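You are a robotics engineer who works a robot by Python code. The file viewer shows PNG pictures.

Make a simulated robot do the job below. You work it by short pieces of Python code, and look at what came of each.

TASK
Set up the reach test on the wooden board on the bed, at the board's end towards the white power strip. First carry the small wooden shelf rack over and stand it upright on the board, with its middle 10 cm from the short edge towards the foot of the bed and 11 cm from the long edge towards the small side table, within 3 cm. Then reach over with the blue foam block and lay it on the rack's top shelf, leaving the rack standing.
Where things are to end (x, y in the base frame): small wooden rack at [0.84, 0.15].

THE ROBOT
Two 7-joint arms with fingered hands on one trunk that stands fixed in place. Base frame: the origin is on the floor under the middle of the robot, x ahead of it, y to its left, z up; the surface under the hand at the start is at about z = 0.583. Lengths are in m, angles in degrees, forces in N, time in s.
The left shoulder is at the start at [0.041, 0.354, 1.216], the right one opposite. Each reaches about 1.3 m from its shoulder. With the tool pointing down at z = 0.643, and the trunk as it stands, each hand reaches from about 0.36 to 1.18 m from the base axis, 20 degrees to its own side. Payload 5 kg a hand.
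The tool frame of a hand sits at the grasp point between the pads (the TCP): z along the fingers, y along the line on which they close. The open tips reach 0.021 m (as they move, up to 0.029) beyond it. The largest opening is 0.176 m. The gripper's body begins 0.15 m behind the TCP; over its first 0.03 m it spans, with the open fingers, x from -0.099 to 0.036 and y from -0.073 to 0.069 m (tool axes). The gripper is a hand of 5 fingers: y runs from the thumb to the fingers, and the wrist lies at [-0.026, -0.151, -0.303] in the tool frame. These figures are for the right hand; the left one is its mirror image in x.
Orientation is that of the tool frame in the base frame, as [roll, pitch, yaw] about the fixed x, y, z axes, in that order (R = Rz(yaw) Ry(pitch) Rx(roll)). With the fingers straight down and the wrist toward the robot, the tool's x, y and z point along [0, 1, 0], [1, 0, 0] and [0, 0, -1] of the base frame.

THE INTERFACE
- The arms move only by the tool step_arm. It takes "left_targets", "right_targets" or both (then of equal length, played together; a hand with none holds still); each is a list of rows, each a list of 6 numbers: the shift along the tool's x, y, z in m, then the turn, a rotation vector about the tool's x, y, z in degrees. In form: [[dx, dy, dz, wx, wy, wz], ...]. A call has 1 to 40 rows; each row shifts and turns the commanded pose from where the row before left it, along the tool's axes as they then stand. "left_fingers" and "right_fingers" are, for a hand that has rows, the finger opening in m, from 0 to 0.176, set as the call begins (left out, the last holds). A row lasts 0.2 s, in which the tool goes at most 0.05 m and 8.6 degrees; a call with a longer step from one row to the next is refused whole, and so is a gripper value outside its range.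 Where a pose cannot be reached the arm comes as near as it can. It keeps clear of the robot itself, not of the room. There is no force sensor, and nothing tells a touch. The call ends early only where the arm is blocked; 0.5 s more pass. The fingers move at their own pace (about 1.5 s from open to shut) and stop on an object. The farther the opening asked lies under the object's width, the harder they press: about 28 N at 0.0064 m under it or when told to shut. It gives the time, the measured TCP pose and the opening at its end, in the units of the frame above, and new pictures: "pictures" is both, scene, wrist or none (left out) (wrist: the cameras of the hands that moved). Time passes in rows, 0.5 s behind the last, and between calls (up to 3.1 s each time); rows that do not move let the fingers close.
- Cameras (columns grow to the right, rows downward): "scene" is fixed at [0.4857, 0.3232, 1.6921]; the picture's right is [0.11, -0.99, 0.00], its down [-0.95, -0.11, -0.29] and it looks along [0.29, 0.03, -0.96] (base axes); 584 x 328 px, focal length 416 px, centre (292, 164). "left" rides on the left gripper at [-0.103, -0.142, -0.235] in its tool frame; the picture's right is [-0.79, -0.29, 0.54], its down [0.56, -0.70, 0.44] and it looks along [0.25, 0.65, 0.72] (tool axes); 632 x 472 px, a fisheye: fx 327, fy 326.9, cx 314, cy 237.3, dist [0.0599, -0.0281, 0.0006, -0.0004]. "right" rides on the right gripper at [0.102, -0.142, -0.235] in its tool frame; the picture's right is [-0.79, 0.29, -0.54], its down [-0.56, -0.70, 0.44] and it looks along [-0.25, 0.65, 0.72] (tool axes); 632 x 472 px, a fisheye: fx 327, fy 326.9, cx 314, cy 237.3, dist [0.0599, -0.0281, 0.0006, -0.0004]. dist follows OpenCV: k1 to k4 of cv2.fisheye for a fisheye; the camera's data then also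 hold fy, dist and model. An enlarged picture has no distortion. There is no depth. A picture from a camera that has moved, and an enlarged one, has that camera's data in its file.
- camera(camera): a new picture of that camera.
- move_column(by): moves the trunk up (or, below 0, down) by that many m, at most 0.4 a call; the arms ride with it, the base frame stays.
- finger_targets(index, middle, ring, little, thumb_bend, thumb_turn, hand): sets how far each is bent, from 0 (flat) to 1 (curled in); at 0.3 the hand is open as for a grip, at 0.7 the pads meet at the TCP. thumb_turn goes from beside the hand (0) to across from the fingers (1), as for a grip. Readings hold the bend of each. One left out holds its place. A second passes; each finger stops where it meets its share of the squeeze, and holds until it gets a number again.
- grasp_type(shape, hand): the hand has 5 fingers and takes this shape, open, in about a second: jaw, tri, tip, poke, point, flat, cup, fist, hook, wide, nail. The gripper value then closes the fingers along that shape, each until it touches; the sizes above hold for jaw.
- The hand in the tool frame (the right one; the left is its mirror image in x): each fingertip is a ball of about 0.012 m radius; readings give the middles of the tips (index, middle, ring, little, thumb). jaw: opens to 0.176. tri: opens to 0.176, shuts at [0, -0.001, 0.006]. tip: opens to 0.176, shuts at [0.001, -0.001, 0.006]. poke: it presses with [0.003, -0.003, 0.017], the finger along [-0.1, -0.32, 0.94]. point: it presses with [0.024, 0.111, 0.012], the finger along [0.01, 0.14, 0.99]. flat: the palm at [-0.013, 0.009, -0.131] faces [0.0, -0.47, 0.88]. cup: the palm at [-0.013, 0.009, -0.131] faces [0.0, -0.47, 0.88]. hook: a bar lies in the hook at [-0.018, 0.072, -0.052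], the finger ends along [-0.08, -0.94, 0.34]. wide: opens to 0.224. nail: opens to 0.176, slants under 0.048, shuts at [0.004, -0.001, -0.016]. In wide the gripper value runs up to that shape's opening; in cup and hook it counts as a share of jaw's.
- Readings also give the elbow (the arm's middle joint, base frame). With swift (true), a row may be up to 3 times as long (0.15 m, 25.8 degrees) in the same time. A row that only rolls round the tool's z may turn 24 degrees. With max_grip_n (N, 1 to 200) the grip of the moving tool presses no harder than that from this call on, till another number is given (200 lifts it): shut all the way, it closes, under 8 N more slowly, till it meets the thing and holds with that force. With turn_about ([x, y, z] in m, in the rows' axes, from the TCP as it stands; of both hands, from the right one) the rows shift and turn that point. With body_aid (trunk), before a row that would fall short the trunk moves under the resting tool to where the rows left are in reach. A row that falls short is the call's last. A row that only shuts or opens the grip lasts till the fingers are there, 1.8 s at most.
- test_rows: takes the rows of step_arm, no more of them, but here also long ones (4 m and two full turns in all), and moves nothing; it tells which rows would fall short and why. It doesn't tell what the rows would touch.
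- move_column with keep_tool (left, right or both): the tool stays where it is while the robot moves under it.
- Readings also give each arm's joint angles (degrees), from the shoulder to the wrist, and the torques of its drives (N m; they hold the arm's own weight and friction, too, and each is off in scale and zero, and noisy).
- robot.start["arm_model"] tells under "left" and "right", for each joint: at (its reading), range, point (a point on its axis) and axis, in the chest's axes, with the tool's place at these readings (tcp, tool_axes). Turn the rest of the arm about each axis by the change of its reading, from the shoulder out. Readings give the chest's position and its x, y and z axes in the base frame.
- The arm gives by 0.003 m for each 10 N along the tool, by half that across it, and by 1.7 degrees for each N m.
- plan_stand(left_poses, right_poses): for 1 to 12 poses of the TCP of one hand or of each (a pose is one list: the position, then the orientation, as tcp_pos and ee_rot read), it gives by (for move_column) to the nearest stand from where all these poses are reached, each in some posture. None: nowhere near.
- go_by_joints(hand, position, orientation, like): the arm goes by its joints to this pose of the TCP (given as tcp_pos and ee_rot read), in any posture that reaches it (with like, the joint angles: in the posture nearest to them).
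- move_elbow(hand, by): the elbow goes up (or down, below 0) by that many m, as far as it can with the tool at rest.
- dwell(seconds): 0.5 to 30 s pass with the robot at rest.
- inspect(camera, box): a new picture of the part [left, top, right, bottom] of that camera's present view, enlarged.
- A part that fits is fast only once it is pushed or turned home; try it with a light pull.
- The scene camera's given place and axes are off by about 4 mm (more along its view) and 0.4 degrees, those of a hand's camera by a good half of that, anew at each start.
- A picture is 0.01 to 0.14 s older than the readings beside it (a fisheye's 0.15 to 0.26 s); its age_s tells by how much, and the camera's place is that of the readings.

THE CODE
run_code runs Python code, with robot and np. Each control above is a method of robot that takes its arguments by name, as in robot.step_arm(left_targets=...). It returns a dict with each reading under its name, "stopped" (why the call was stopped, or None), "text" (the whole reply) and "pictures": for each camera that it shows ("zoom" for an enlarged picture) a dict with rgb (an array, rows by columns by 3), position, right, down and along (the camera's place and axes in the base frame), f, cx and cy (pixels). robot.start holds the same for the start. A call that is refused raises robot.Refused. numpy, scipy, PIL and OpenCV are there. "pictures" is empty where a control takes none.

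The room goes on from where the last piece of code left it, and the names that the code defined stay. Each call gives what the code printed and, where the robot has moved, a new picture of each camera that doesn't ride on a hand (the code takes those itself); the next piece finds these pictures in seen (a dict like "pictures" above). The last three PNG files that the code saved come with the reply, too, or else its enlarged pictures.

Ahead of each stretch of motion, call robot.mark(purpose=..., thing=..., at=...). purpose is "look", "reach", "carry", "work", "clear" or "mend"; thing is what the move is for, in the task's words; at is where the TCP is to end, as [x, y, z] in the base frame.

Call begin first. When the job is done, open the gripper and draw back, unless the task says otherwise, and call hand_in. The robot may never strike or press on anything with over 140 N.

Request:
begin()

```text
The code runs in /workdir/runs/start0.
clock: 0.0
left_tcp_pos: [0.6291, 0.7156, 1.0204]
left_ee_rot: [-179.9, -0.1, 90.2]
left_grip_width: 0.1753
left_shape: jaw
left_bend: [0.3, 0.3, 0.3, 0.3, 0.3, 0.97]
left_fingertips: [[-0.0109, 0.1, 0.0069], [0.0193, 0.0999, 0.0074], [0.0477, 0.1007, -0.0003], [0.0749, 0.0984, -0.0321], [0.0001, -0.1009, 0.0035]]
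left_joint angles: [17.8, 64.1, 23.2, 114.6, 66.9, -96.2, 12.6]
left_joint torques: [35.66, 48.44, 27.58, 10.18, -1.38, 5.24, -0.27]
left_elbow: [0.1184, 0.8072, 1.0223]
right_tcp_pos: [0.6616, -0.0308, 1.0129]
right_ee_rot: [-180.0, 0.1, 89.9]
right_grip_width: 0.1757
right_shape: jaw
right_bend: [0.3, 0.3, 0.3, 0.3, 0.3, 0.97]
right_fingertips: [[0.0107, 0.1, 0.0057], [-0.019, 0.1003, 0.0071], [-0.0481, 0.1004, 0.0005], [-0.0749, 0.0975, -0.0321], [0.0, -0.1013, 0.0044]]
right_joint angles: [79.9, 16.6, -61.4, 119.2, 45.9, -116.8, 78.2]
right_joint torques: [62.31, -4.19, 35.79, 4.71, -4.1, -0.12, 0.13]
right_elbow: [0.5166, -0.4666, 1.1096]
trunk travel left (down, up): [-0.375, 0.426]
chest position: [0.0385, -0.0005, 1.2167]
chest axes: [[0.9952, 0.0, -0.0981], [0.0, 1.0, -0.0002], [0.0981, 0.0002, 0.9952]]
at 0 s; pictures: scene
```

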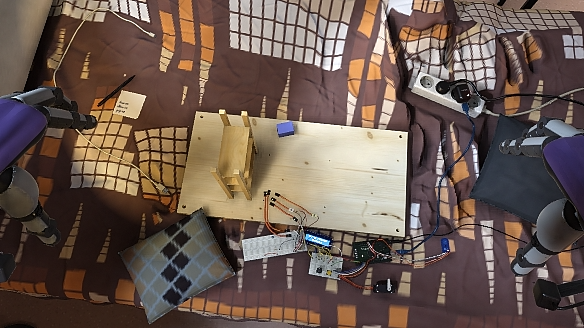

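```python
import numpy as np
from PIL import Image
print(robot.start.keys())
for k,v in robot.start.items():
    if k not in ('pictures',): print(k, v)
p=robot.start['pictures']['scene']
print({k:v for k,v in p.items() if k!='rgb'})
z=robot.inspect(camera='scene',box=[170,90,330,230])
print({k:v for k,v in z['pictures']['zoom'].items() if k!='rgb'}, z['pictures']['zoom']['rgb'].shape)
Z1=z['pictures']['zoom']
Image.fromarray(Z1['rgb']).save('z1.png')
L0=robot.camera(camera='left')['pictures']['left']
R0=robot.camera(camera='right')['pictures']['right']
Image.fromarray(L0['rgb']).save('l.png')
Image.fromarray(R0['rgb']).save('r.png')
print({k:v for k,v in L0.items() if k!='rgb'})
print({k:v for k,v in R0.items() if k!='rgb'})
```

```text
dict_keys(['stopped', 'text', 'clock', 'left_tcp_pos', 'left_ee_rot', 'left_grip_width', 'left_shape', 'left_bend', 'left_fingertips', 'left_joint angles', 'left_joint torques', 'left_elbow', 'right_tcp_pos', 'right_ee_rot', 'right_grip_width', 'right_shape', 'right_bend', 'right_fingertips', 'right_joint angles', 'right_joint torques', 'right_elbow', 'trunk travel left (down, up)', 'chest position', 'chest axes', 'pictures', 'arm_model'])
stopped None
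text clock: 0.0
left_tcp_pos: [0.6291, 0.7156, 1.0204]
left_ee_rot: [-179.9, -0.1, 90.2]
left_grip_width: 0.1753
left_shape: jaw
left_bend: [0.3, 0.3, 0.3, 0.3, 0.3, 0.97]
left_fingertips: [[-0.0109, 0.1, 0.0069], [0.0193, 0.0999, 0.0074], [0.0477, 0.1007, -0.0003], [0.0749, 0.0984, -0.0321], [0.0001, -0.1009, 0.0035]]
left_joint angles: [17.8, 64.1, 23.2, 114.6, 66.9, -96.2, 12.6]
left_joint torques: [35.66, 48.44, 27.58, 10.18, -1.38, 5.24, -0.27]
left_elbow: [0.1184, 0.8072, 1.0223]
right_tcp_pos: [0.6616, -0.0308, 1.0129]
right_ee_rot: [-180.0, 0.1, 89.9]
right_grip_width: 0.1757
right_shape: jaw
right_bend: [0.3, 0.3, 0.3, 0.3, 0.3, 0.97]
right_fingertips: [[0.0107, 0.1, 0.0057], [-0.019, 0.1003, 0.0071], [-0.0481, 0.1004, 0.0005], [-0.0749, 0.0975, -0.0321], [0.0, -0.1013, 0.0044]]
right_joint angles: [79.9, 16.6, -61.4, 119.2, 45.9, -116.8, 78.2]
right_joint torques: [62.31, -4.19, 35.79, 4.71, -4.1, -0.12, 0.13]
right_elbow: [0.5166, -0.4666, 1.1096]
trunk travel left (down, up): [-0.375, 0.426]
chest position: [0.0385, -0.0005, 1.2167]
chest axes: [[0.9952, 0.0, -0.0981], [0.0, 1.0, -0.0002], [0.0981, 0.0002, 0.9952]]
clock 0.0
left_tcp_pos [0.6291, 0.7156, 1.0204]
left_ee_rot [-179.9, -0.1, 90.2]
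left_grip_width 0.1753
left_shape jaw
left_bend [0.3, 0.3, 0.3, 0.3, 0.3, 0.97]
left_fingertips [[-0.0109, 0.1, 0.0069], [0.0193, 0.0999, 0.0074], [0.0477, 0.1007, -0.0003], [0.0749, 0.0984, -0.0321], [0.0001, -0.1009, 0.0035]]
left_joint angles [17.8, 64.1, 23.2, 114.6, 66.9, -96.2, 12.6]
left_joint torques [35.66, 48.44, 27.58, 10.18, -1.38, 5.24, -0.27]
left_elbow [0.1184, 0.8072, 1.0223]
right_tcp_pos [0.6616, -0.0308, 1.0129]
right_ee_rot [-180.0, 0.1, 89.9]
right_grip_width 0.1757
right_shape jaw
right_bend [0.3, 0.3, 0.3, 0.3, 0.3, 0.97]
right_fingertips [[0.0107, 0.1, 0.0057], [-0.019, 0.1003, 0.0071], [-0.0481, 0.1004, 0.0005], [-0.0749, 0.0975, -0.0321], [0.0, -0.1013, 0.0044]]
right_joint angles [79.9, 16.6, -61.4, 119.2, 45.9, -116.8, 78.2]
right_joint torques [62.31, -4.19, 35.79, 4.71, -4.1, -0.12, 0.13]
right_elbow [0.5166, -0.4666, 1.1096]
trunk travel left (down, up) [-0.375, 0.426]
chest position [0.0385, -0.0005, 1.2167]
chest axes [[0.9952, 0.0, -0.0981], [0.0, 1.0, -0.0002], [0.0981, 0.0002, 0.9952]]
arm_model {'left': {'at': [17.75, 64.06, 23.25, 114.58, 66.89, -96.22, 12.61], 'range': [[-66.0, 170.0], [-23.0, 147.0], [-147.0, 147.0], [2.0, 144.0], [-164.0, 164.0], [-115.0, 115.0], [-172.0, 172.0]], 'point': [[0.0026, 0.2682, -0.0007], [0.0026, 0.3539, -0.0007], [0.0235, 0.4886, -0.0628], [0.1, 0.8092, -0.1845], [0.2093, 0.8099, -0.079], [0.4072, 0.7418, 0.1543], [0.4449, 0.742, 0.1143]], 'axis': [[0.0, -1.0, -0.0002], [0.9479, 0.0, 0.3185], [-0.1393, -0.8993, 0.4145], [0.6373, -0.4018, -0.6576], [-0.6313, 0.2172, -0.7445], [-0.1564, -0.9759, -0.1521], [-0.6867, -0.0032, 0.7269]], 'slides': [False, False, False, False, False, False, False], 'tcp': [0.5906, 0.7166, -0.1298], 'tool_axes': [[-0.0024, 1.0, 0.0022], [0.9938, 0.0021, 0.1109], [0.1109, 0.0024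, -0.9938]]}, 'right': {'at': [79.93, 16.61, -61.43, 119.15, 45.86, -116.75, 78.23], 'range': [[-66.0, 170.0], [-23.0, 147.0], [-147.0, 147.0], [2.0, 144.0], [-164.0, 164.0], [-115.0, 115.0], [-172.0, 172.0]], 'point': [[0.0026, -0.2686, -0.0008], [0.0026, -0.3543, -0.0008], [0.1443, -0.3971, -0.0239], [0.4867, -0.466, -0.0618], [0.4967, -0.3313, 0.0076], [0.4412, -0.0574, 0.1493], [0.479, -0.0574, 0.1094]], 'axis': [[0.0, -1.0, -0.0002], [-0.1607, 0.0002, -0.987], [0.9458, -0.2858, -0.1541], [0.0062, -0.4585, 0.8887], [-0.1773, 0.8741, 0.4522], [0.7106, -0.2043, 0.6733], [0.6878, 0.0, -0.7259]], 'slides': [False, False, False, False, False, False, False], 'tcp': [0.625, -0.0311, -0.1344], 'tool_axes': [[0.0003, 1.0, 0.0003], [0.9937, -0.0003, 0.1125], [0.1125, 0.0002, -0.9937]]}}
{'position': array([0.4857, 0.3232, 1.6921]), 'right': array([ 0.1113, -0.9938,  0.    ]), 'down': array([-0.9502, -0.1065, -0.2931]), 'along': array([ 0.2912,  0.0326, -0.9561]), 'f': 415.6, 'cx': 292.0, 'cy': 164.0, 'age_s': 0.018}
{'position': array([0.4857, 0.3232, 1.6921]), 'right': array([ 0.1113, -0.9938,  0.    ]), 'down': array([-0.9502, -0.1065, -0.2931]), 'along': array([ 0.2912,  0.0326, -0.9561]), 'f': 973.6, 'cx': 390.4, 'cy': 173.4, 'age_s': 0.018} (328, 584, 3)
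{'position': array([0.4863, 0.614 , 1.2552]), 'right': array([-0.2864, -0.7898, -0.5424]), 'down': array([-0.7048,  0.5572, -0.4392]), 'along': array([ 0.6491,  0.2565, -0.7162]), 'f': 327.0, 'cx': 314.0, 'cy': 237.3, 'fy': 326.9, 'dist': array([ 0.0599, -0.0281,  0.0006, -0.0004]), 'model': 'fisheye', 'age_s': 0.158}
{'position': array([0.5192, 0.0715, 1.2471]), 'right': array([ 0.2867, -0.7913,  0.5401]), 'down': array([-0.7029, -0.5567, -0.4426]), 'along': array([ 0.6509, -0.2527, -0.7159]), 'f': 327.0, 'cx': 314.0, 'cy': 237.3, 'fy': 326.9, 'dist': array([ 0.0599, -0.0281,  0.0006, -0.0004]), 'model': 'fisheye', 'age_s': 0.2}
at 0 s; pictures: z1.png, l.png, r.png
```

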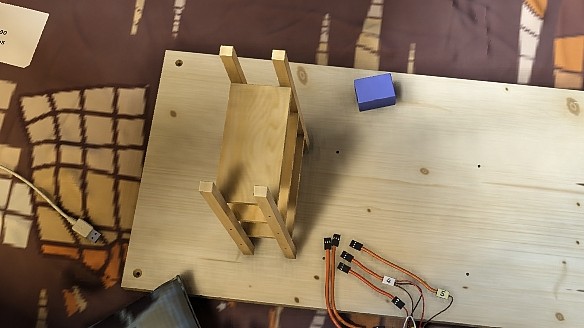

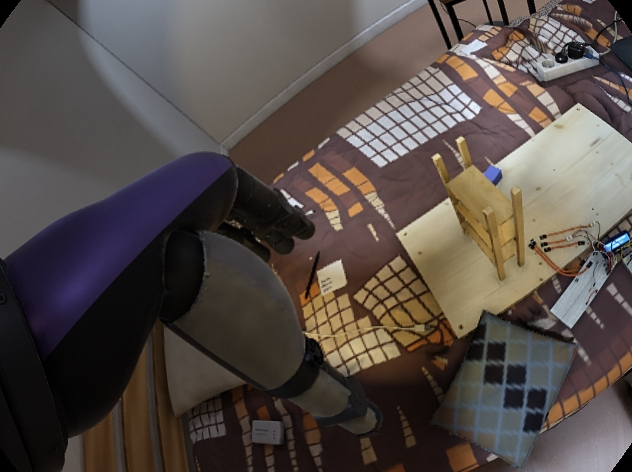

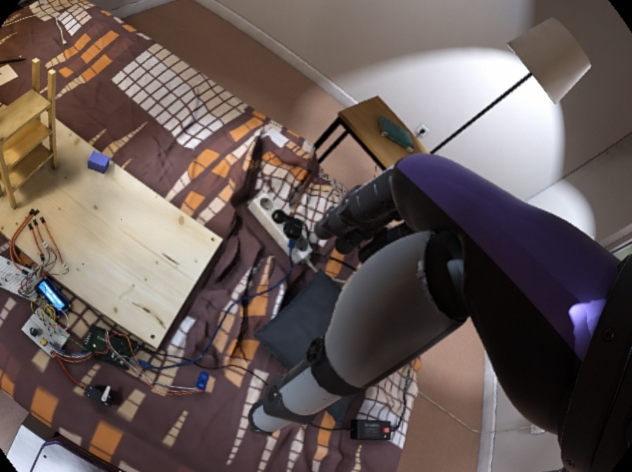

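```python
def zoom(cam,box,name):
    z=robot.inspect(camera=cam,box=box)['pictures']['zoom']
    Image.fromarray(z['rgb']).save(name+'.png')
    print(name,{k:v for k,v in z.items() if k!='rgb'}, z['rgb'].shape)
    return z
ZL=zoom('left',[410,125,570,295],'zl')
ZR=zoom('right',[0,50,150,220],'zr')
ZS=zoom('scene',[200,100,310,210],'zs')
```

```text
zl {'position': array([0.4863, 0.614 , 1.2552]), 'right': array([-0.2864, -0.7898, -0.5424]), 'down': array([-0.7048,  0.5572, -0.4392]), 'along': array([ 0.6491,  0.2565, -0.7162]), 'f': 898.7, 'cx': -270.8, 'cy': 415.6, 'age_s': 0.158} (632, 632, 3)
zr {'position': array([0.5192, 0.0715, 1.2471]), 'right': array([ 0.2867, -0.7913,  0.5401]), 'down': array([-0.7029, -0.5567, -0.4426]), 'along': array([ 0.6509, -0.2527, -0.7159]), 'f': 584.5, 'cx': 947.6, 'cy': 615.2, 'age_s': 0.2} (632, 632, 3)
zs {'position': array([0.4857, 0.3232, 1.6921]), 'right': array([ 0.1113, -0.9938,  0.    ]), 'down': array([-0.9502, -0.1065, -0.2931]), 'along': array([ 0.2912,  0.0326, -0.9561]), 'f': 1239.1, 'cx': 402.3, 'cy': 190.8, 'age_s': 0.018} (328, 584, 3)
at 0 s; pictures: zl.png, zr.png, zs.png
```

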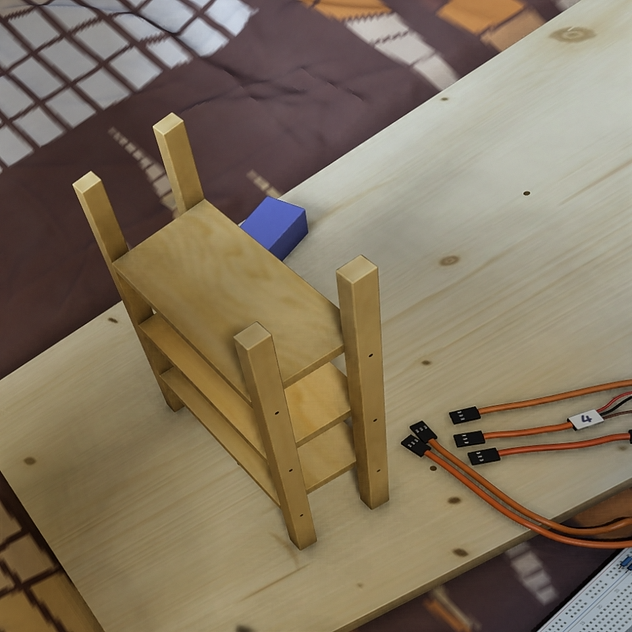

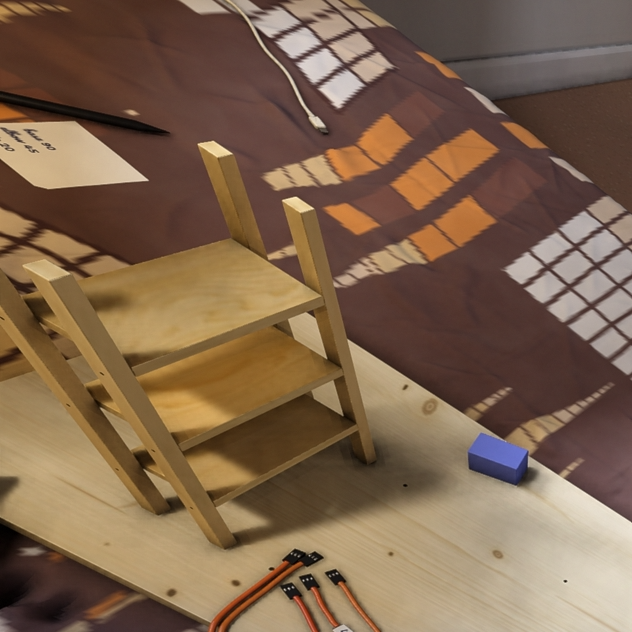

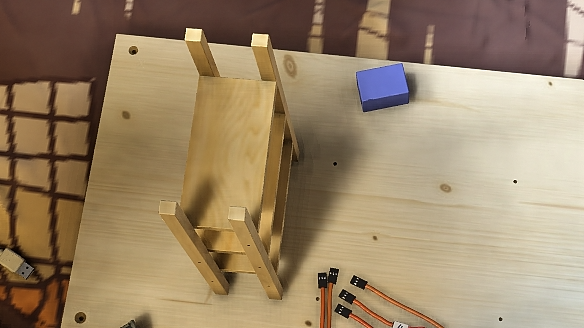

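```python
import cv2
def ray(p,uv):
    u,v=uv
    if p.get('model')=='fisheye':
        K=np.array([[p['f'],0,p['cx']],[0,p['fy'],p['cy']],[0,0,1.]])
        x,y=cv2.fisheye.undistortPoints(np.array([[[u,v]]],float),K,np.array(p['dist'],float))[0,0]
    else:
        x=(u-p['cx'])/p['f']; y=(v-p['cy'])/p['f']
    d=x*np.array(p['right'])+y*np.array(p['down'])+np.array(p['along'])
    return np.array(p['position']),d/np.linalg.norm(d)
def tri(*obs):
    A=np.zeros((3,3));b=np.zeros(3);rs=[]
    for p,uv in obs:
        o,d=ray(p,uv);M=np.eye(3)-np.outer(d,d);A+=M;b+=M@o;rs.append((o,M))
    X=np.linalg.solve(A,b)
    return X,[round(float(np.linalg.norm(M@(X-o))),4) for o,M in rs]
def onz(p,uv,z):
    o,d=ray(p,uv);return o+d*(z-o[2])/d[2]
def proj(p,X):
    X=np.array(X,float)-p['position']
    c=np.array([X@p['right'],X@p['down'],X@p['along']])
    if p.get('model')=='fisheye':
        r=np.hypot(c[0],c[1]);th=np.arctan2(r,c[2]);k=p['dist']
        td=th*(1+k[0]*th**2+k[1]*th**4+k[2]*th**6+k[3]*th**8)
        return np.array([p['cx']+p['f']*td*c[0]/r,p['cy']+p['fy']*td*c[1]/r])
    return np.array([p['cx']+p['f']*c[0]/c[2],p['cy']+p['f']*c[1]/c[2]])
np.set_printoptions(precision=4,suppress=True)
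print('FL',tri((ZS,(193,35)),(ZL,(87,182)),(ZR,(215,149))))
print('FR',tri((ZS,(260,40)),(ZL,(168,123)),(ZR,(298,205))))
print('NL',tri((ZS,(168,208)),(ZL,(252,335))))
print('NR',tri((ZS,(237,213)),(ZL,(357,269)),(ZR,(46,270))))
print('hole',tri((ZS,(335,163.5)),(ZR,(405,485))))
print('hole2',tri((ZS,(515,181.5)),(ZR,(565,581)),(ZL,(527,193))))
print('knot',tri((ZS,(445,188)),(ZR,(498,554)),(ZL,(449,261))))
print('knot2',tri((ZS,(375,238)),(ZR,(390,553)),(ZL,(426,363))))
print('shelf FR',tri((ZS,(276,82)),(ZR,(323,296)),(ZL,(204,199))))
print('shelf FL',tri((ZS,(199,76)),(ZR,(231,238)),(ZL,(113,263))))
print('block',tri((ZS,(402,63)),(ZR,(528,451)),(ZL,(269,196))))
print('block',tri((ZS,(408,93)),(ZR,(517,469)),(ZL,(305,210))))
print('block',tri((ZS,(356,72)),(ZR,(481,433))))
print('block',tri((ZS,(361,100)),(ZR,(469,450))))
ZB=zoom('scene',[265,110,315,150],'zb')
ZBR=zoom('right',[75,135,125,185],'zbr')
ZE=zoom('scene',[300,100,430,250],'ze')
```

```text
FL (array([0.8397, 0.5162, 0.856 ]), [0.0026, 0.0026, 0.0002])
FR (array([0.8409, 0.467 , 0.856 ]), [0.0027, 0.0025, 0.0006])
NL (array([0.7078, 0.5129, 0.8558]), [0.0019, 0.0019])
NR (array([0.7085, 0.4643, 0.8568]), [0.0026, 0.0025, 0.0003])
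hole (array([0.839 , 0.427 , 0.5902]), [0.0019, 0.0019])
hole2 (array([0.8379, 0.258 , 0.5897]), [0.0041, 0.0015, 0.0033])
knot (array([0.8251, 0.3218, 0.5892]), [0.0035, 0.001, 0.0033])
knot2 (array([0.7699, 0.3814, 0.5908]), [0.0034, 0.0011, 0.0033])
shelf FR (array([0.8359, 0.4614, 0.7894]), [0.0022, 0.0005, 0.0025])
shelf FL (array([0.8339, 0.5215, 0.7899]), [0.0024, 0.0005, 0.0028])
block (array([0.9327, 0.3735, 0.6183]), [0.0041, 0.0013, 0.0035])
block (array([0.9047, 0.365 , 0.6181]), [0.0029, 0.0009, 0.0033])
block (array([0.9224, 0.4167, 0.6158]), [0.002, 0.002])
block (array([0.8953, 0.4082, 0.6171]), [0.0011, 0.0011])
zb {'position': array([0.4857, 0.3232, 1.6921]), 'right': array([ 0.1113, -0.9938,  0.    ]), 'down': array([-0.9502, -0.1065, -0.2931]), 'along': array([ 0.2912,  0.0326, -0.9561]), 'f': 3407.5, 'cx': 308.4, 'cy': 442.8, 'age_s': 0.018} (328, 584, 3)
zbr {'position': array([0.5192, 0.0715, 1.2471]), 'right': array([ 0.2867, -0.7913,  0.5401]), 'down': array([-0.7029, -0.5567, -0.4426]), 'along': array([ 0.6509, -0.2527, -0.7159]), 'f': 2357.6, 'cx': 2136.5, 'cy': 980.5, 'age_s': 0.2} (632, 632, 3)
ze {'position': array([0.4857, 0.3232, 1.6921]), 'right': array([ 0.1113, -0.9938,  0.    ]), 'down': array([-0.9502, -0.1065, -0.2931]), 'along': array([ 0.2912,  0.0326, -0.9561]), 'f': 908.7, 'cx': 132.4, 'cy': 139.9, 'age_s': 0.018} (328, 584, 3)
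at 0 s; pictures: zb.png, zbr.png, ze.png
```

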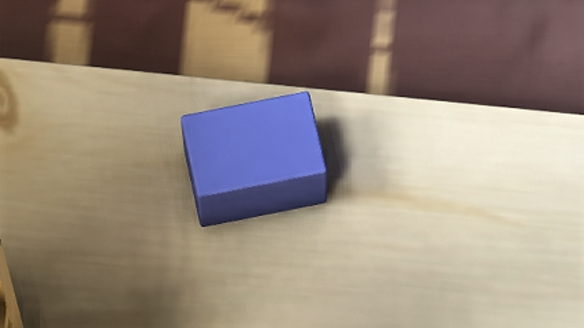

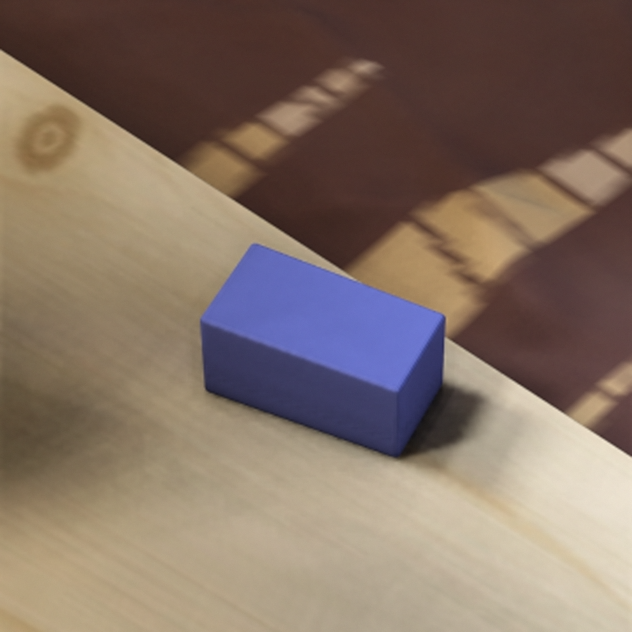

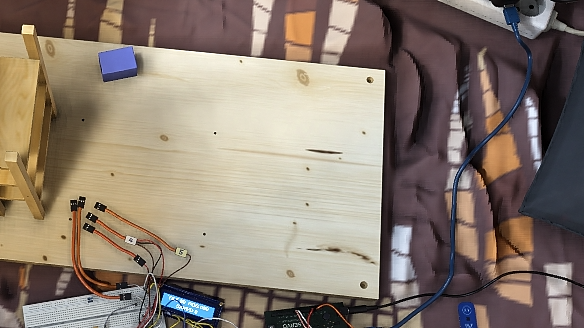

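```python
S0=robot.camera(camera='scene')['pictures']['scene']
zb=0.589
c_fr=onz(ZE,(385,69.5),zb); c_nr=onz(ZE,(378.5,299),zb); c_fl=onz(ZS,(116,34),zb); c_nl=onz(Z1,(121,286),zb)
print(c_fr,c_nr,c_fl,c_nl)
ex=(c_fr-c_nr);ex/=np.linalg.norm(ex); ey=(c_fl-c_fr);ey/=np.linalg.norm(ey)
print(ex,ey,c_fr-0.11*ex+0.10*ey)
print('corner tri',tri((ZE,(385,69.5)),(R0,(223,240)),(L0,(579,103))))
print('corner tri',tri((ZE,(378.5,299)),(R0,(157,347))))
for a,b in [((181,117),(254,243)),((309,91),(445,316)),((326,171),(399,390)),((196,196),(201,320)),((201,226),(205,390)),((326,203),(398,457))]:
    print(tri((ZB,a),(ZBR,b)))
ZR2=zoom('right',[0,55,70,125],'zr2')
ZR3=zoom('right',[0,100,110,210],'zr3')
ZL2=zoom('left',[465,180,545,285],'zl2')
```

```text
[0.9534 0.045  0.589 ] [0.6554 0.0438 0.589 ] [0.9487 0.6541 0.589 ] [0.6534 0.6522 0.589 ]
[1.     0.0041 0.    ] [-0.0077  1.      0.    ] [0.8426 0.1445 0.589 ]
corner tri (array([0.9475, 0.0452, 0.5872]), [0.0062, 0.0027, 0.0045])
corner tri (array([0.6499, 0.0501, 0.6119]), [0.002, 0.002])
(array([0.9216, 0.4164, 0.6175]), [0.0017, 0.0017])
(array([0.9355, 0.3746, 0.6173]), [0.0022, 0.0022])
(array([0.9069, 0.3654, 0.6186]), [0.0019, 0.0019])
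(array([0.8941, 0.4079, 0.6163]), [0.0017, 0.0017])
(array([0.8933, 0.4072, 0.5889]), [0.0021, 0.0021])
(array([0.9067, 0.3652, 0.5894]), [0.0018, 0.0018])
zr2 {'position': array([0.5192, 0.0715, 1.2471]), 'right': array([ 0.2867, -0.7913,  0.5401]), 'down': array([-0.7029, -0.5567, -0.4426]), 'along': array([ 0.6509, -0.2527, -0.7159]), 'f': 946.2, 'cx': 1516.6, 'cy': 960.1, 'age_s': 0.2} (632, 632, 3)
zr3 {'position': array([0.5192, 0.0715, 1.2471]), 'right': array([ 0.2867, -0.7913,  0.5401]), 'down': array([-0.7029, -0.5567, -0.4426]), 'along': array([ 0.6509, -0.2527, -0.7159]), 'f': 818.2, 'cx': 1207.9, 'cy': 618.7, 'age_s': 0.2} (632, 632, 3)
zl2 {'position': array([0.4863, 0.614 , 1.2552]), 'right': array([-0.2864, -0.7898, -0.5424]), 'down': array([-0.7048,  0.5572, -0.4392]), 'along': array([ 0.6491,  0.2565, -0.7162]), 'f': 1664.2, 'cx': -788.7, 'cy': 345.6, 'age_s': 0.158} (632, 632, 3)
at 0 s; pictures: zr2.png, zr3.png, zl2.png
```

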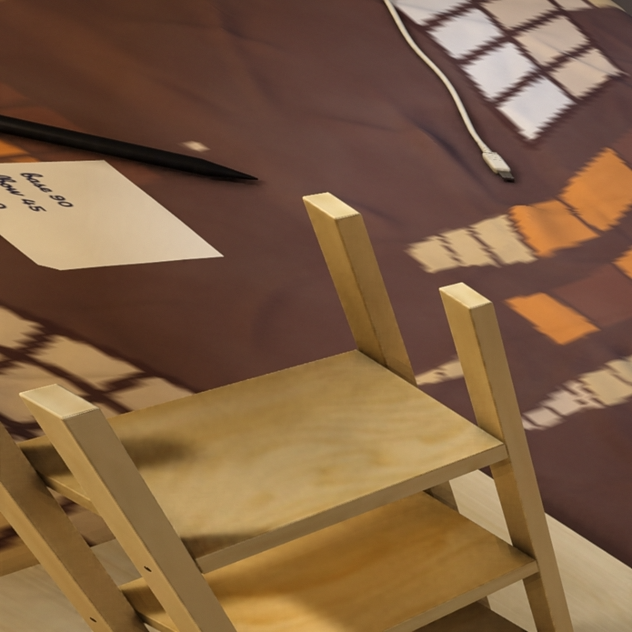

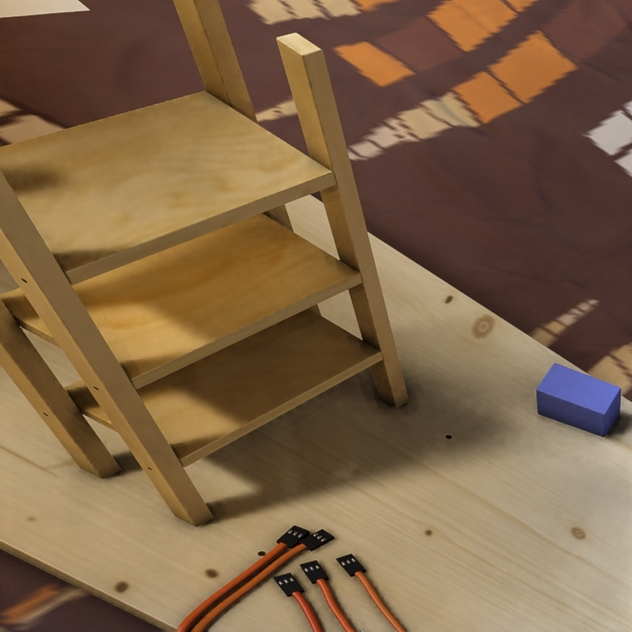

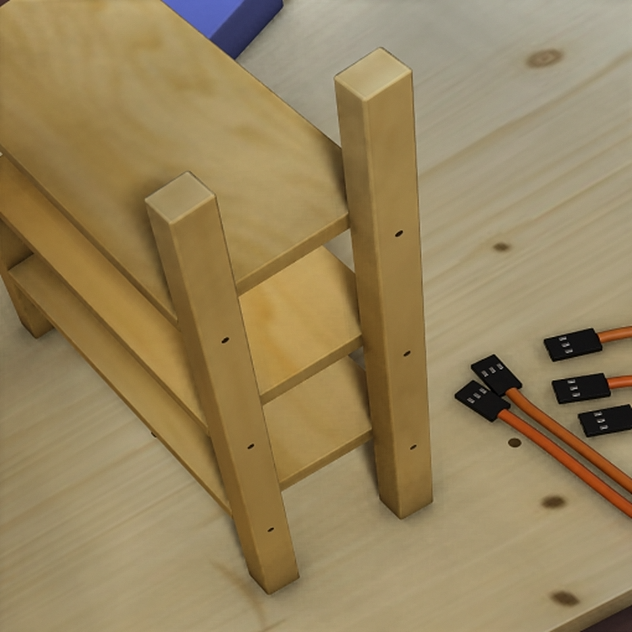

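```python
from scipy.spatial.transform import Rotation as Rot, Slerp
ZH=zoom('left',[200,140,400,450],'zh')
ZH2=zoom('scene',[0,70,130,260],'zh2')
ZH3=zoom('scene',[470,100,584,300],'zh3')
def Rm(rpy): return Rot.from_euler('xyz',rpy,degrees=True)
def down(yaw): return Rm([180,0,yaw])
def rows_from(p0,R0_,poses):
    rows=[];p=np.array(p0,float);R=R0_
    for q,Q in poses:
        d=R.inv().apply(np.array(q)-p); w=(R.inv()*Q).as_rotvec(degrees=True)
        rows.append([*map(float,d),*map(float,w)]);p=np.array(q,float);R=Q
    return rows
st=robot.start
p0=np.array(st['left_tcp_pos']);Rl0=Rm(st['left_ee_rot'])
poses=[([0.77,0.49,0.93],down(-1)),([0.77,0.49,0.79],down(-1)),([0.77,0.49,0.85],down(-1)),([0.836,0.148,0.85],down(0)),([0.836,0.148,0.79],down(0)),([0.836,0.148,0.92],down(0)),([0.914,0.391,0.85],down(18)),([0.914,0.391,0.615],down(18)),([0.914,0.391,0.9],down(18)),([0.836,0.148,0.9],down(0)),([0.836,0.148,0.82],down(0))]
r=robot.test_rows(left_targets=rows_from(p0,Rl0,poses))
print(r['text'])
```

```text
zh {'position': array([0.4863, 0.614 , 1.2552]), 'right': array([-0.2864, -0.7898, -0.5424]), 'down': array([-0.7048,  0.5572, -0.4392]), 'along': array([ 0.6491,  0.2565, -0.7162]), 'f': 579.3, 'cx': 347.0, 'cy': 183.0, 'age_s': 0.158} (632, 632, 3)
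zh2 {'position': array([0.4857, 0.3232, 1.6921]), 'right': array([ 0.1113, -0.9938,  0.    ]), 'down': array([-0.9502, -0.1065, -0.2931]), 'along': array([ 0.2912,  0.0326, -0.9561]), 'f': 717.4, 'cx': 504.1, 'cy': 162.3, 'age_s': 0.018} (328, 584, 3)
zh3 {'position': array([0.4857, 0.3232, 1.6921]), 'right': array([ 0.1113, -0.9938,  0.    ]), 'down': array([-0.9502, -0.1065, -0.2931]), 'along': array([ 0.2912,  0.0326, -0.9561]), 'f': 681.5, 'cx': 105.1, 'cy': 105.0, 'age_s': 0.018} (328, 584, 3)
every row is in reach
left fingertips at the last pose, as now bent (base frame): [[0.822, 0.05, 0.814], [0.852, 0.05, 0.813], [0.881, 0.049, 0.82], [0.908, 0.052, 0.852], [0.833, 0.251, 0.816]]
at 0 s; pictures: scene, zh.png, zh2.png, zh3.png
```

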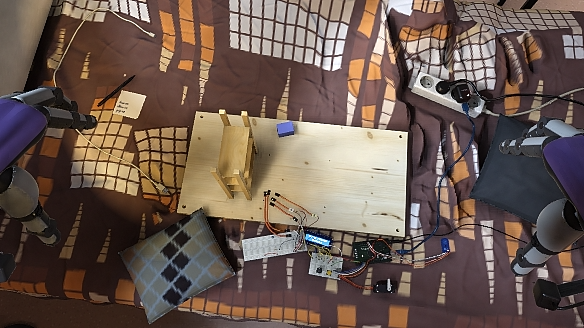

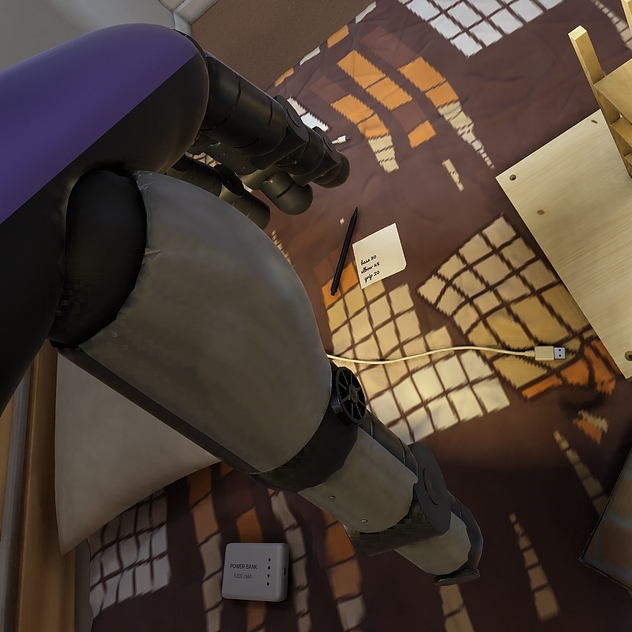

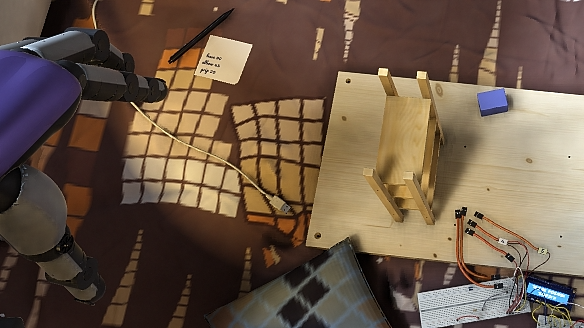

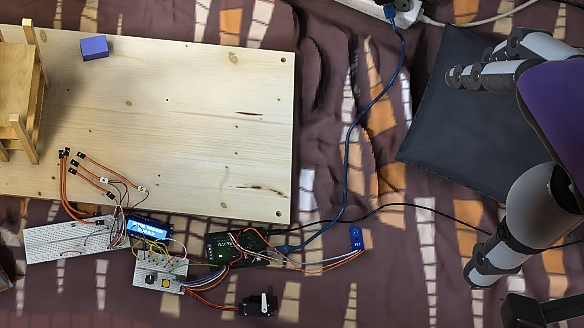

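```python
from scipy.interpolate import CubicSpline, PchipInterpolator
def path(p0,R0_,pts,R1,vmax=0.04,wmax=7.0,nmin=3,rot_span=(0,1),smooth=6):
    # rounded polyline through pts, eased in time
    P=np.array([p0]+[np.array(q,float) for q in pts])
    if len(P)>2:
        Q=[P[0]]
        for i in range(1,len(P)-1):
            a,b,c=P[i-1],P[i],P[i+1]
            r=min(0.5*np.linalg.norm(b-a),0.5*np.linalg.norm(c-b),smooth*0.01)
            s=b+(a-b)/np.linalg.norm(a-b)*r; e=b+(c-b)/np.linalg.norm(c-b)*r
            for t in np.linspace(0,1,15): Q.append((1-t)**2*s+2*t*(1-t)*b+t*t*e)
        Q.append(P[-1]);P=np.array(Q)
    s=np.r_[0,np.cumsum(np.linalg.norm(np.diff(P,axis=0),axis=1)+1e-9)];Lg=s[-1]
    sl=Slerp([0,1],Rot.concatenate([R0_,R1]))
    for n in range(nmin,41):
        t=np.arange(1,n+1)/n
        a=0.25; v=1/(1-a)
        u=np.where(t<a,v*t*t/(2*a),np.where(t>1-a,1-v*(1-t)**2/(2*a),v*(t-a/2)))
        poses=[(np.array([np.interp(x*Lg,s,P[:,k]) for k in range(3)]),sl(float(np.clip((x-rot_span[0])/(rot_span[1]-rot_span[0]),0,1)))) for x in u]
        rows=np.array(rows_from(p0,R0_,poses))
        if np.linalg.norm(rows[:,:3],axis=1).max()<=vmax and np.linalg.norm(rows[:,3:],axis=1).max()<=wmax: break
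    return rows.tolist()
cur={'p':p0.copy(),'R':Rl0}
last=st
def show(r):
    for k in ['stopped','clock','left_tcp_pos','left_ee_rot','left_grip_width','left_bend','left_fingertips','left_joint angles','left_joint torques','left_elbow','right_tcp_pos','chest position']: print(k,r.get(k))
def go(pts,R1,fingers=None,pictures=None,grip=None,**kw):
    global last
    rows=path(cur['p'],cur['R'],pts,R1,**kw)
    a=dict(left_targets=rows)
    if fingers is not None:a['left_fingers']=fingers
    if pictures:a['pictures']=pictures
    if grip:a['max_grip_n']=grip
    r=robot.step_arm(**a);last=r
    cur['p']=np.array(pts[-1],float);cur['R']=R1
    print(len(rows),'rows');show(r)
    return r
robot.mark(purpose='reach',thing='small wooden shelf rack',at=[0.77,0.49,0.795])
r=go([[0.765,0.50,0.97],[0.77,0.49,0.90]],down(-1),fingers=0.11,grip=15,rot_span=(0,0.9),wmax=8.0)
L1=robot.camera(camera='left')['pictures']['left'];Image.fromarray(L1['rgb']).save('l.png')
R1=robot.camera(camera='right')['pictures']['right'];Image.fromarray(R1['rgb']).save('r.png')
```

```text
17 rows
stopped None
clock 4.6
left_tcp_pos [0.7675, 0.4917, 0.899]
left_ee_rot [-179.8, -0.2, -1.0]
left_grip_width 0.1098
left_bend [0.45, 0.45, 0.45, 0.45, 0.45, 0.99]
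left_fingertips [[-0.0102, 0.0668, 0.0069], [0.0195, 0.067, 0.0067], [0.0481, 0.0696, 0.0], [0.0736, 0.072, -0.0216], [0.0, -0.0688, 0.0044]]
left_joint angles [61.1, 47.1, -31.9, 78.5, 95.6, -101.5, -66.8]
left_joint torques [61.05, 20.04, 28.13, 14.48, 4.33, 1.87, -0.25]
left_elbow [0.3548, 0.7078, 1.0462]
right_tcp_pos [0.6619, -0.0318, 1.0116]
chest position [0.0387, -0.0006, 1.2164]
at 5 s; pictures: scene, l.png, r.png
```

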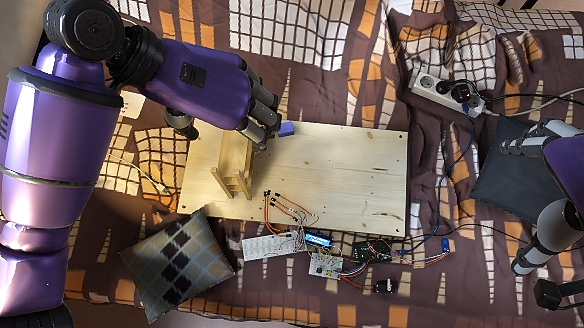

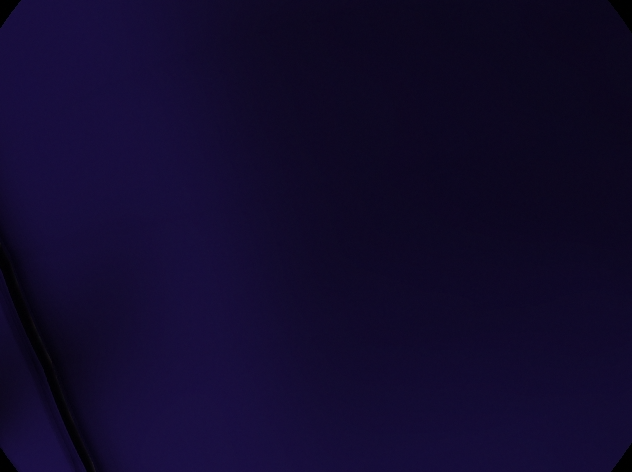

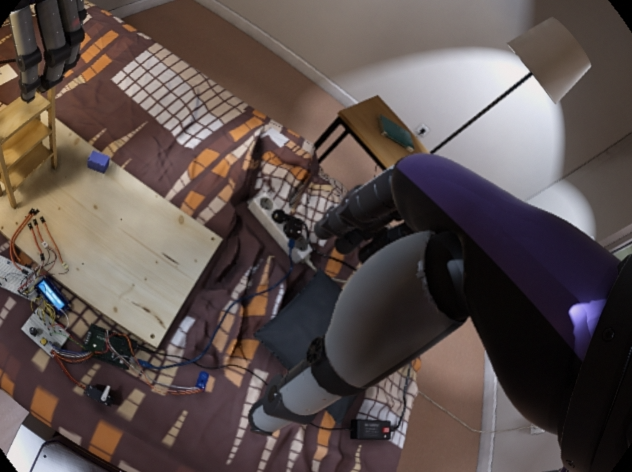

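```python
from PIL import ImageDraw
def tips(r):
    return np.array(r['left_tcp_pos'])+Rm(r['left_ee_rot']).apply(np.array(r['left_fingertips']))
def overlay(z,pts,name,rad=None,scale=1):
    im=Image.fromarray(z['rgb']);im=im.resize((im.width*scale,im.height*scale),Image.LANCZOS);d=ImageDraw.Draw(im)
    for X in pts:
        u,v=proj(z,X)*scale; rr=2 if rad is None else scale*rad*z['f']/((np.array(X)-z['position'])@z['along'])
        d.ellipse([u-rr,v-rr,u+rr,v+rr],outline=(0,255,0))
    im.save(name)
T=tips(last);print(T)
A=robot.inspect(camera='scene',box=[150,70,320,210])['pictures']['zoom']
B=robot.inspect(camera='right',box=[0,0,120,130])['pictures']['zoom']
overlay(A,T,'a.png',0.012,2);overlay(B,T,'b.png',0.012)
```

```text
[[0.7562 0.4251 0.8918]
 [0.7859 0.4244 0.8921]
 [0.8144 0.4213 0.8989]
 [0.8398 0.4184 0.9206]
 [0.7687 0.5605 0.8948]]
at 5 s; pictures: a.png, b.png
```

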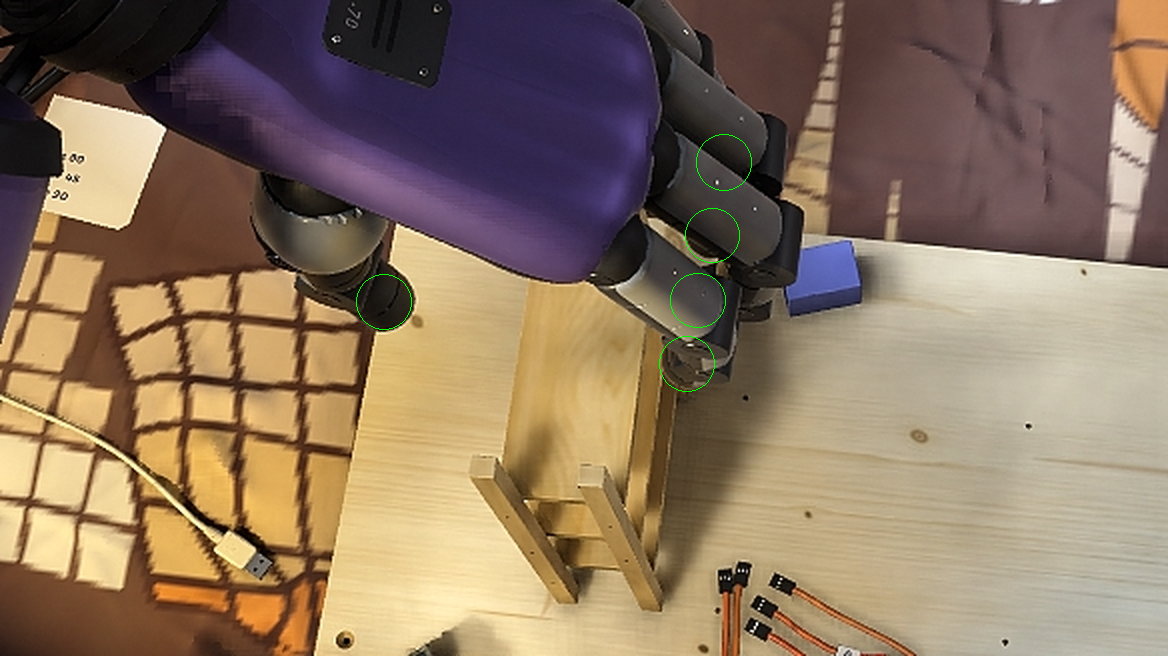

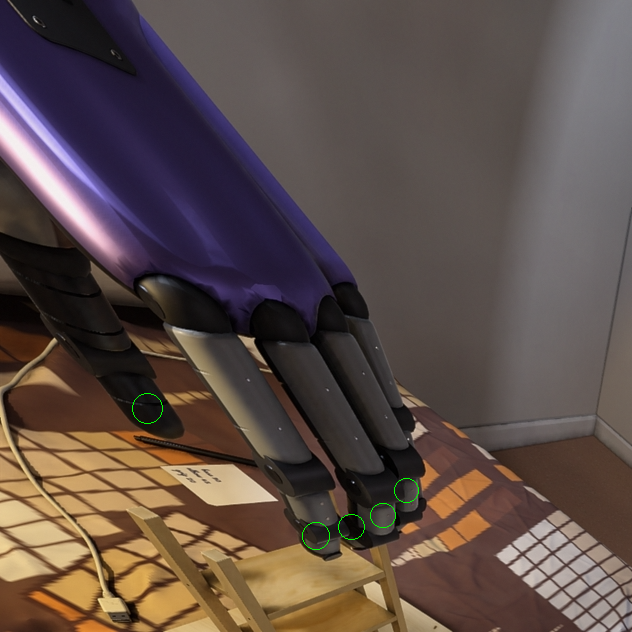

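```python
cur['p']=np.array(last['left_tcp_pos'])
r=go([[0.7715,0.490,0.785]],down(1.3),vmax=0.03)
A=robot.inspect(camera='scene',box=[150,70,320,210])['pictures']['zoom']
B=robot.inspect(camera='right',box=[0,30,120,190])['pictures']['zoom']
T=tips(last);print(T)
overlay(A,T,'a.png',0.012,2);overlay(B,T,'b.png',0.012)
```

```text
6 rows
stopped None
clock 6.3
left_tcp_pos [0.7724, 0.4896, 0.7873]
left_ee_rot [-179.6, -0.1, 1.1]
left_grip_width 0.1098
left_bend [0.45, 0.45, 0.45, 0.45, 0.45, 0.99]
left_fingertips [[-0.0102, 0.0668, 0.0069], [0.0195, 0.067, 0.0067], [0.0481, 0.0696, 0.0], [0.0736, 0.072, -0.0216], [0.0, -0.0688, 0.0044]]
left_joint angles [53.3, 46.0, -32.2, 76.7, 91.9, -94.1, -71.2]
left_joint torques [60.19, 22.82, 27.79, 16.55, 4.48, 1.57, -0.33]
left_elbow [0.3355, 0.6986, 0.9992]
right_tcp_pos [0.662, -0.032, 1.0117]
chest position [0.0388, -0.0007, 1.2165]
[[0.7635 0.4227 0.7799]
 [0.7932 0.423  0.7802]
 [0.8218 0.4209 0.7869]
 [0.8473 0.4189 0.8085]
 [0.7711 0.5584 0.7834]]
at 6 s; pictures: scene, a.png, b.png
```

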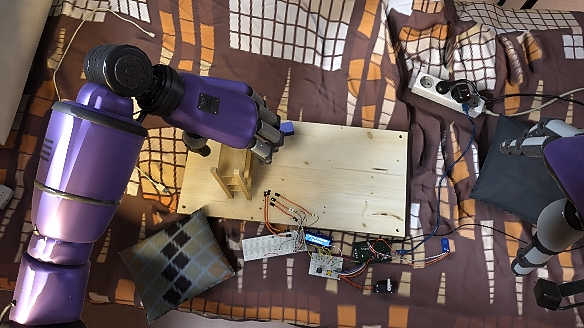

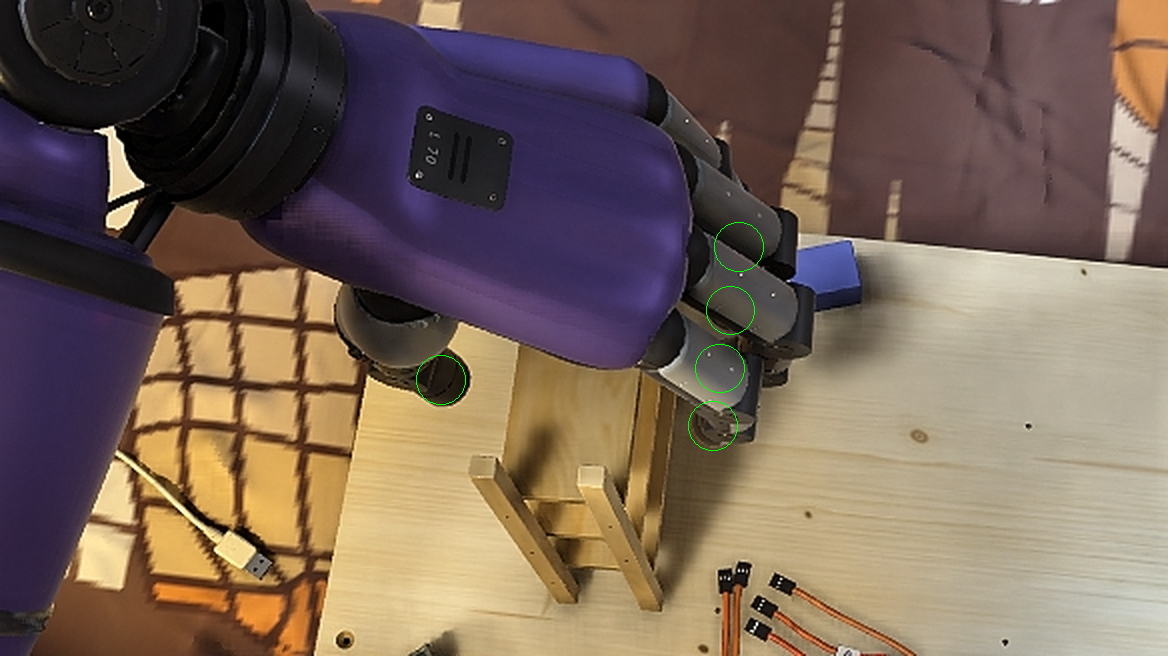

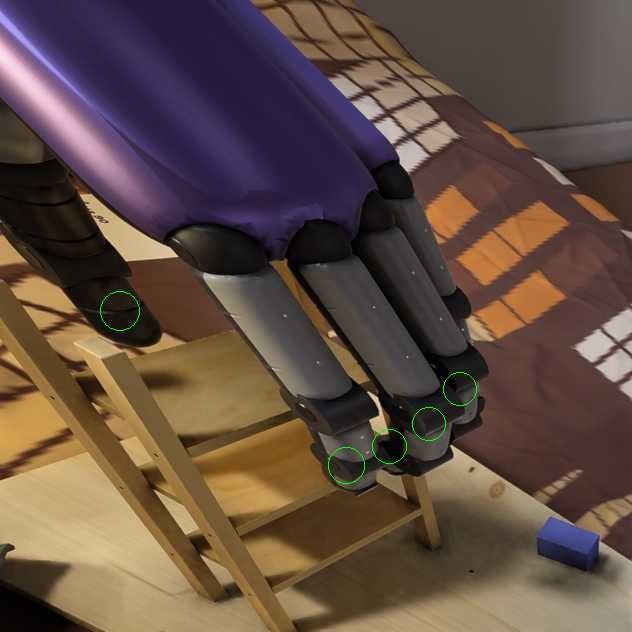

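```python
r=robot.finger_targets(index=0.7,middle=0.7,thumb_bend=0.7,hand='left');last=r;show(r)
A=robot.inspect(camera='scene',box=[150,70,320,210])['pictures']['zoom']
B=robot.inspect(camera='right',box=[0,30,120,190])['pictures']['zoom']
T=tips(last);print(T)
overlay(A,T,'a.png',0.012,2);overlay(B,T,'b.png',0.012)
L1=robot.camera(camera='left')['pictures']['left'];Image.fromarray(L1['rgb']).save('l.png')
```

```text
stopped None
clock 7.5
left_tcp_pos [0.7724, 0.4898, 0.7874]
left_ee_rot [-179.7, -0.1, 1.1]
left_grip_width 0.0686
left_bend [0.5, 0.5, 0.45, 0.45, 0.64, 1.0]
left_fingertips [[-0.0137, 0.0522, 0.0098], [0.0207, 0.0525, 0.0102], [0.0481, 0.0696, 0.0], [0.0736, 0.072, -0.0216], [-0.0039, -0.0296, 0.0056]]
left_joint angles [53.3, 46.0, -32.1, 76.7, 91.9, -94.1, -71.2]
left_joint torques [60.7, 22.18, 28.12, 17.11, 4.69, 1.5, -0.2]
left_elbow [0.3355, 0.6986, 0.9992]
right_tcp_pos [0.6619, -0.0319, 1.0116]
chest position [0.0387, -0.0006, 1.2164]
[[0.7597 0.4374 0.7773]
 [0.7941 0.4378 0.777 ]
 [0.8218 0.4211 0.7871]
 [0.8473 0.4191 0.8088]
 [0.7679 0.5193 0.7819]]
at 8 s; pictures: scene, a.png, b.png, l.png
```

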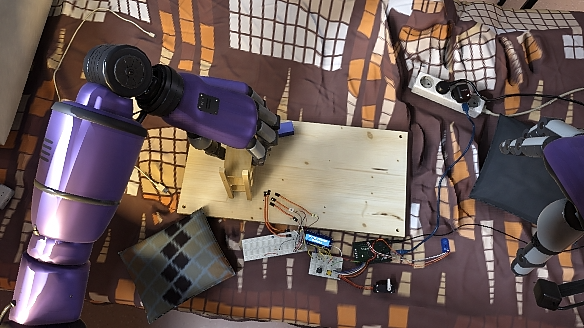

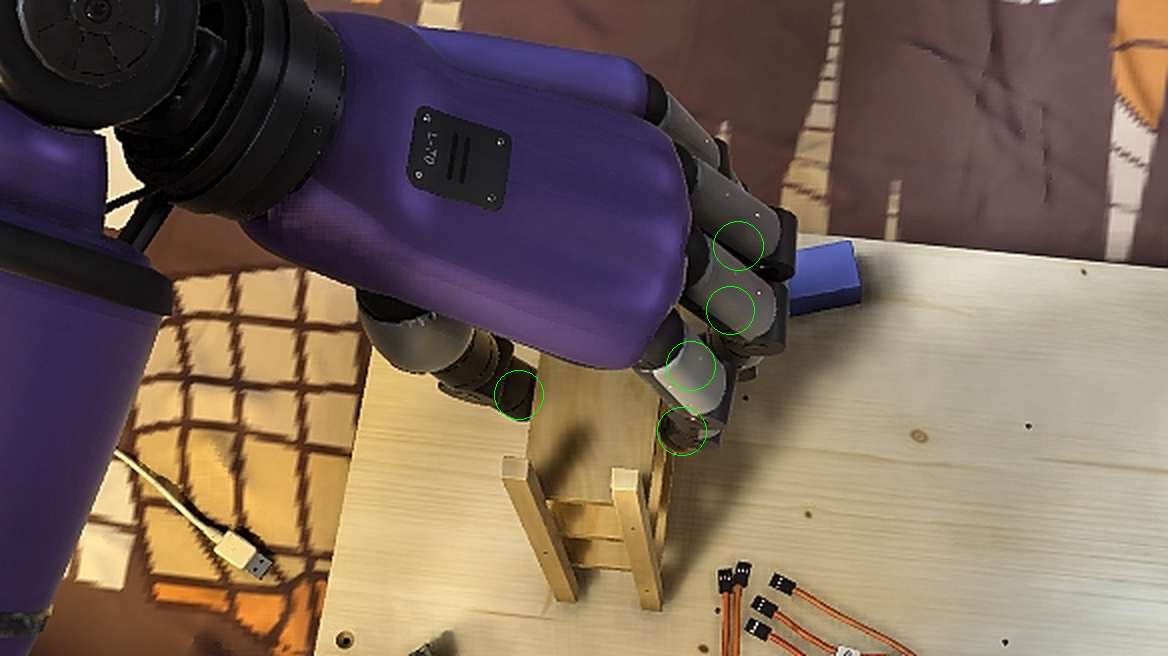

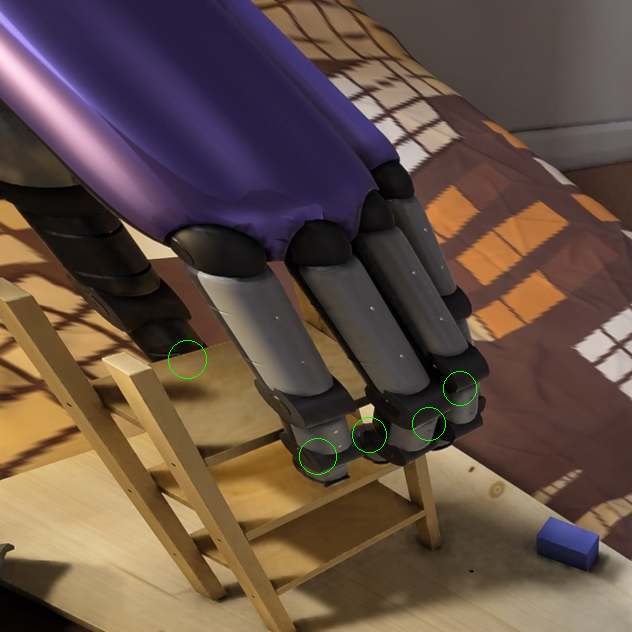

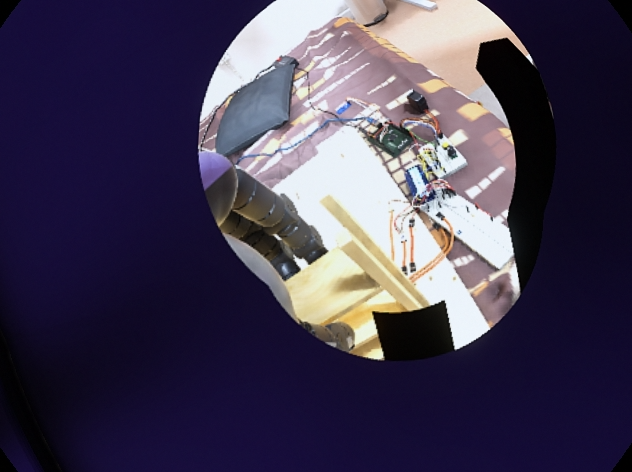

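```python
print('NR',tri((A,(623.5/2,476/2)),(B,(124,362))))
print('NL',tri((A,(515/2,466/2)),(B,(3,289))))
B0=B;A0=A
B2=zoom('right',[0,90,90,215],'b2')
A2=zoom('scene',[205,150,275,205],'a2')
```

```text
NR (array([0.7087, 0.4506, 0.8609]), [0.0025, 0.0025])
NL (array([0.7078, 0.4988, 0.8624]), [0.0021, 0.0021])
b2 {'position': array([0.5187, 0.0713, 1.2472]), 'right': array([ 0.2875, -0.7914,  0.5395]), 'down': array([-0.7031, -0.5569, -0.4421]), 'along': array([ 0.6504, -0.2522, -0.7166]), 'f': 897.0, 'cx': 1344.8, 'cy': 666.9, 'age_s': 0.203} (632, 632, 3)
a2 {'position': array([0.4857, 0.3232, 1.6921]), 'right': array([ 0.1113, -0.9938,  0.    ]), 'down': array([-0.9502, -0.1065, -0.2931]), 'along': array([ 0.2912,  0.0326, -0.9561]), 'f': 2478.2, 'cx': 602.1, 'cy': 83.5, 'age_s': 0.022} (328, 584, 3)
at 8 s; pictures: b2.png, a2.png
```

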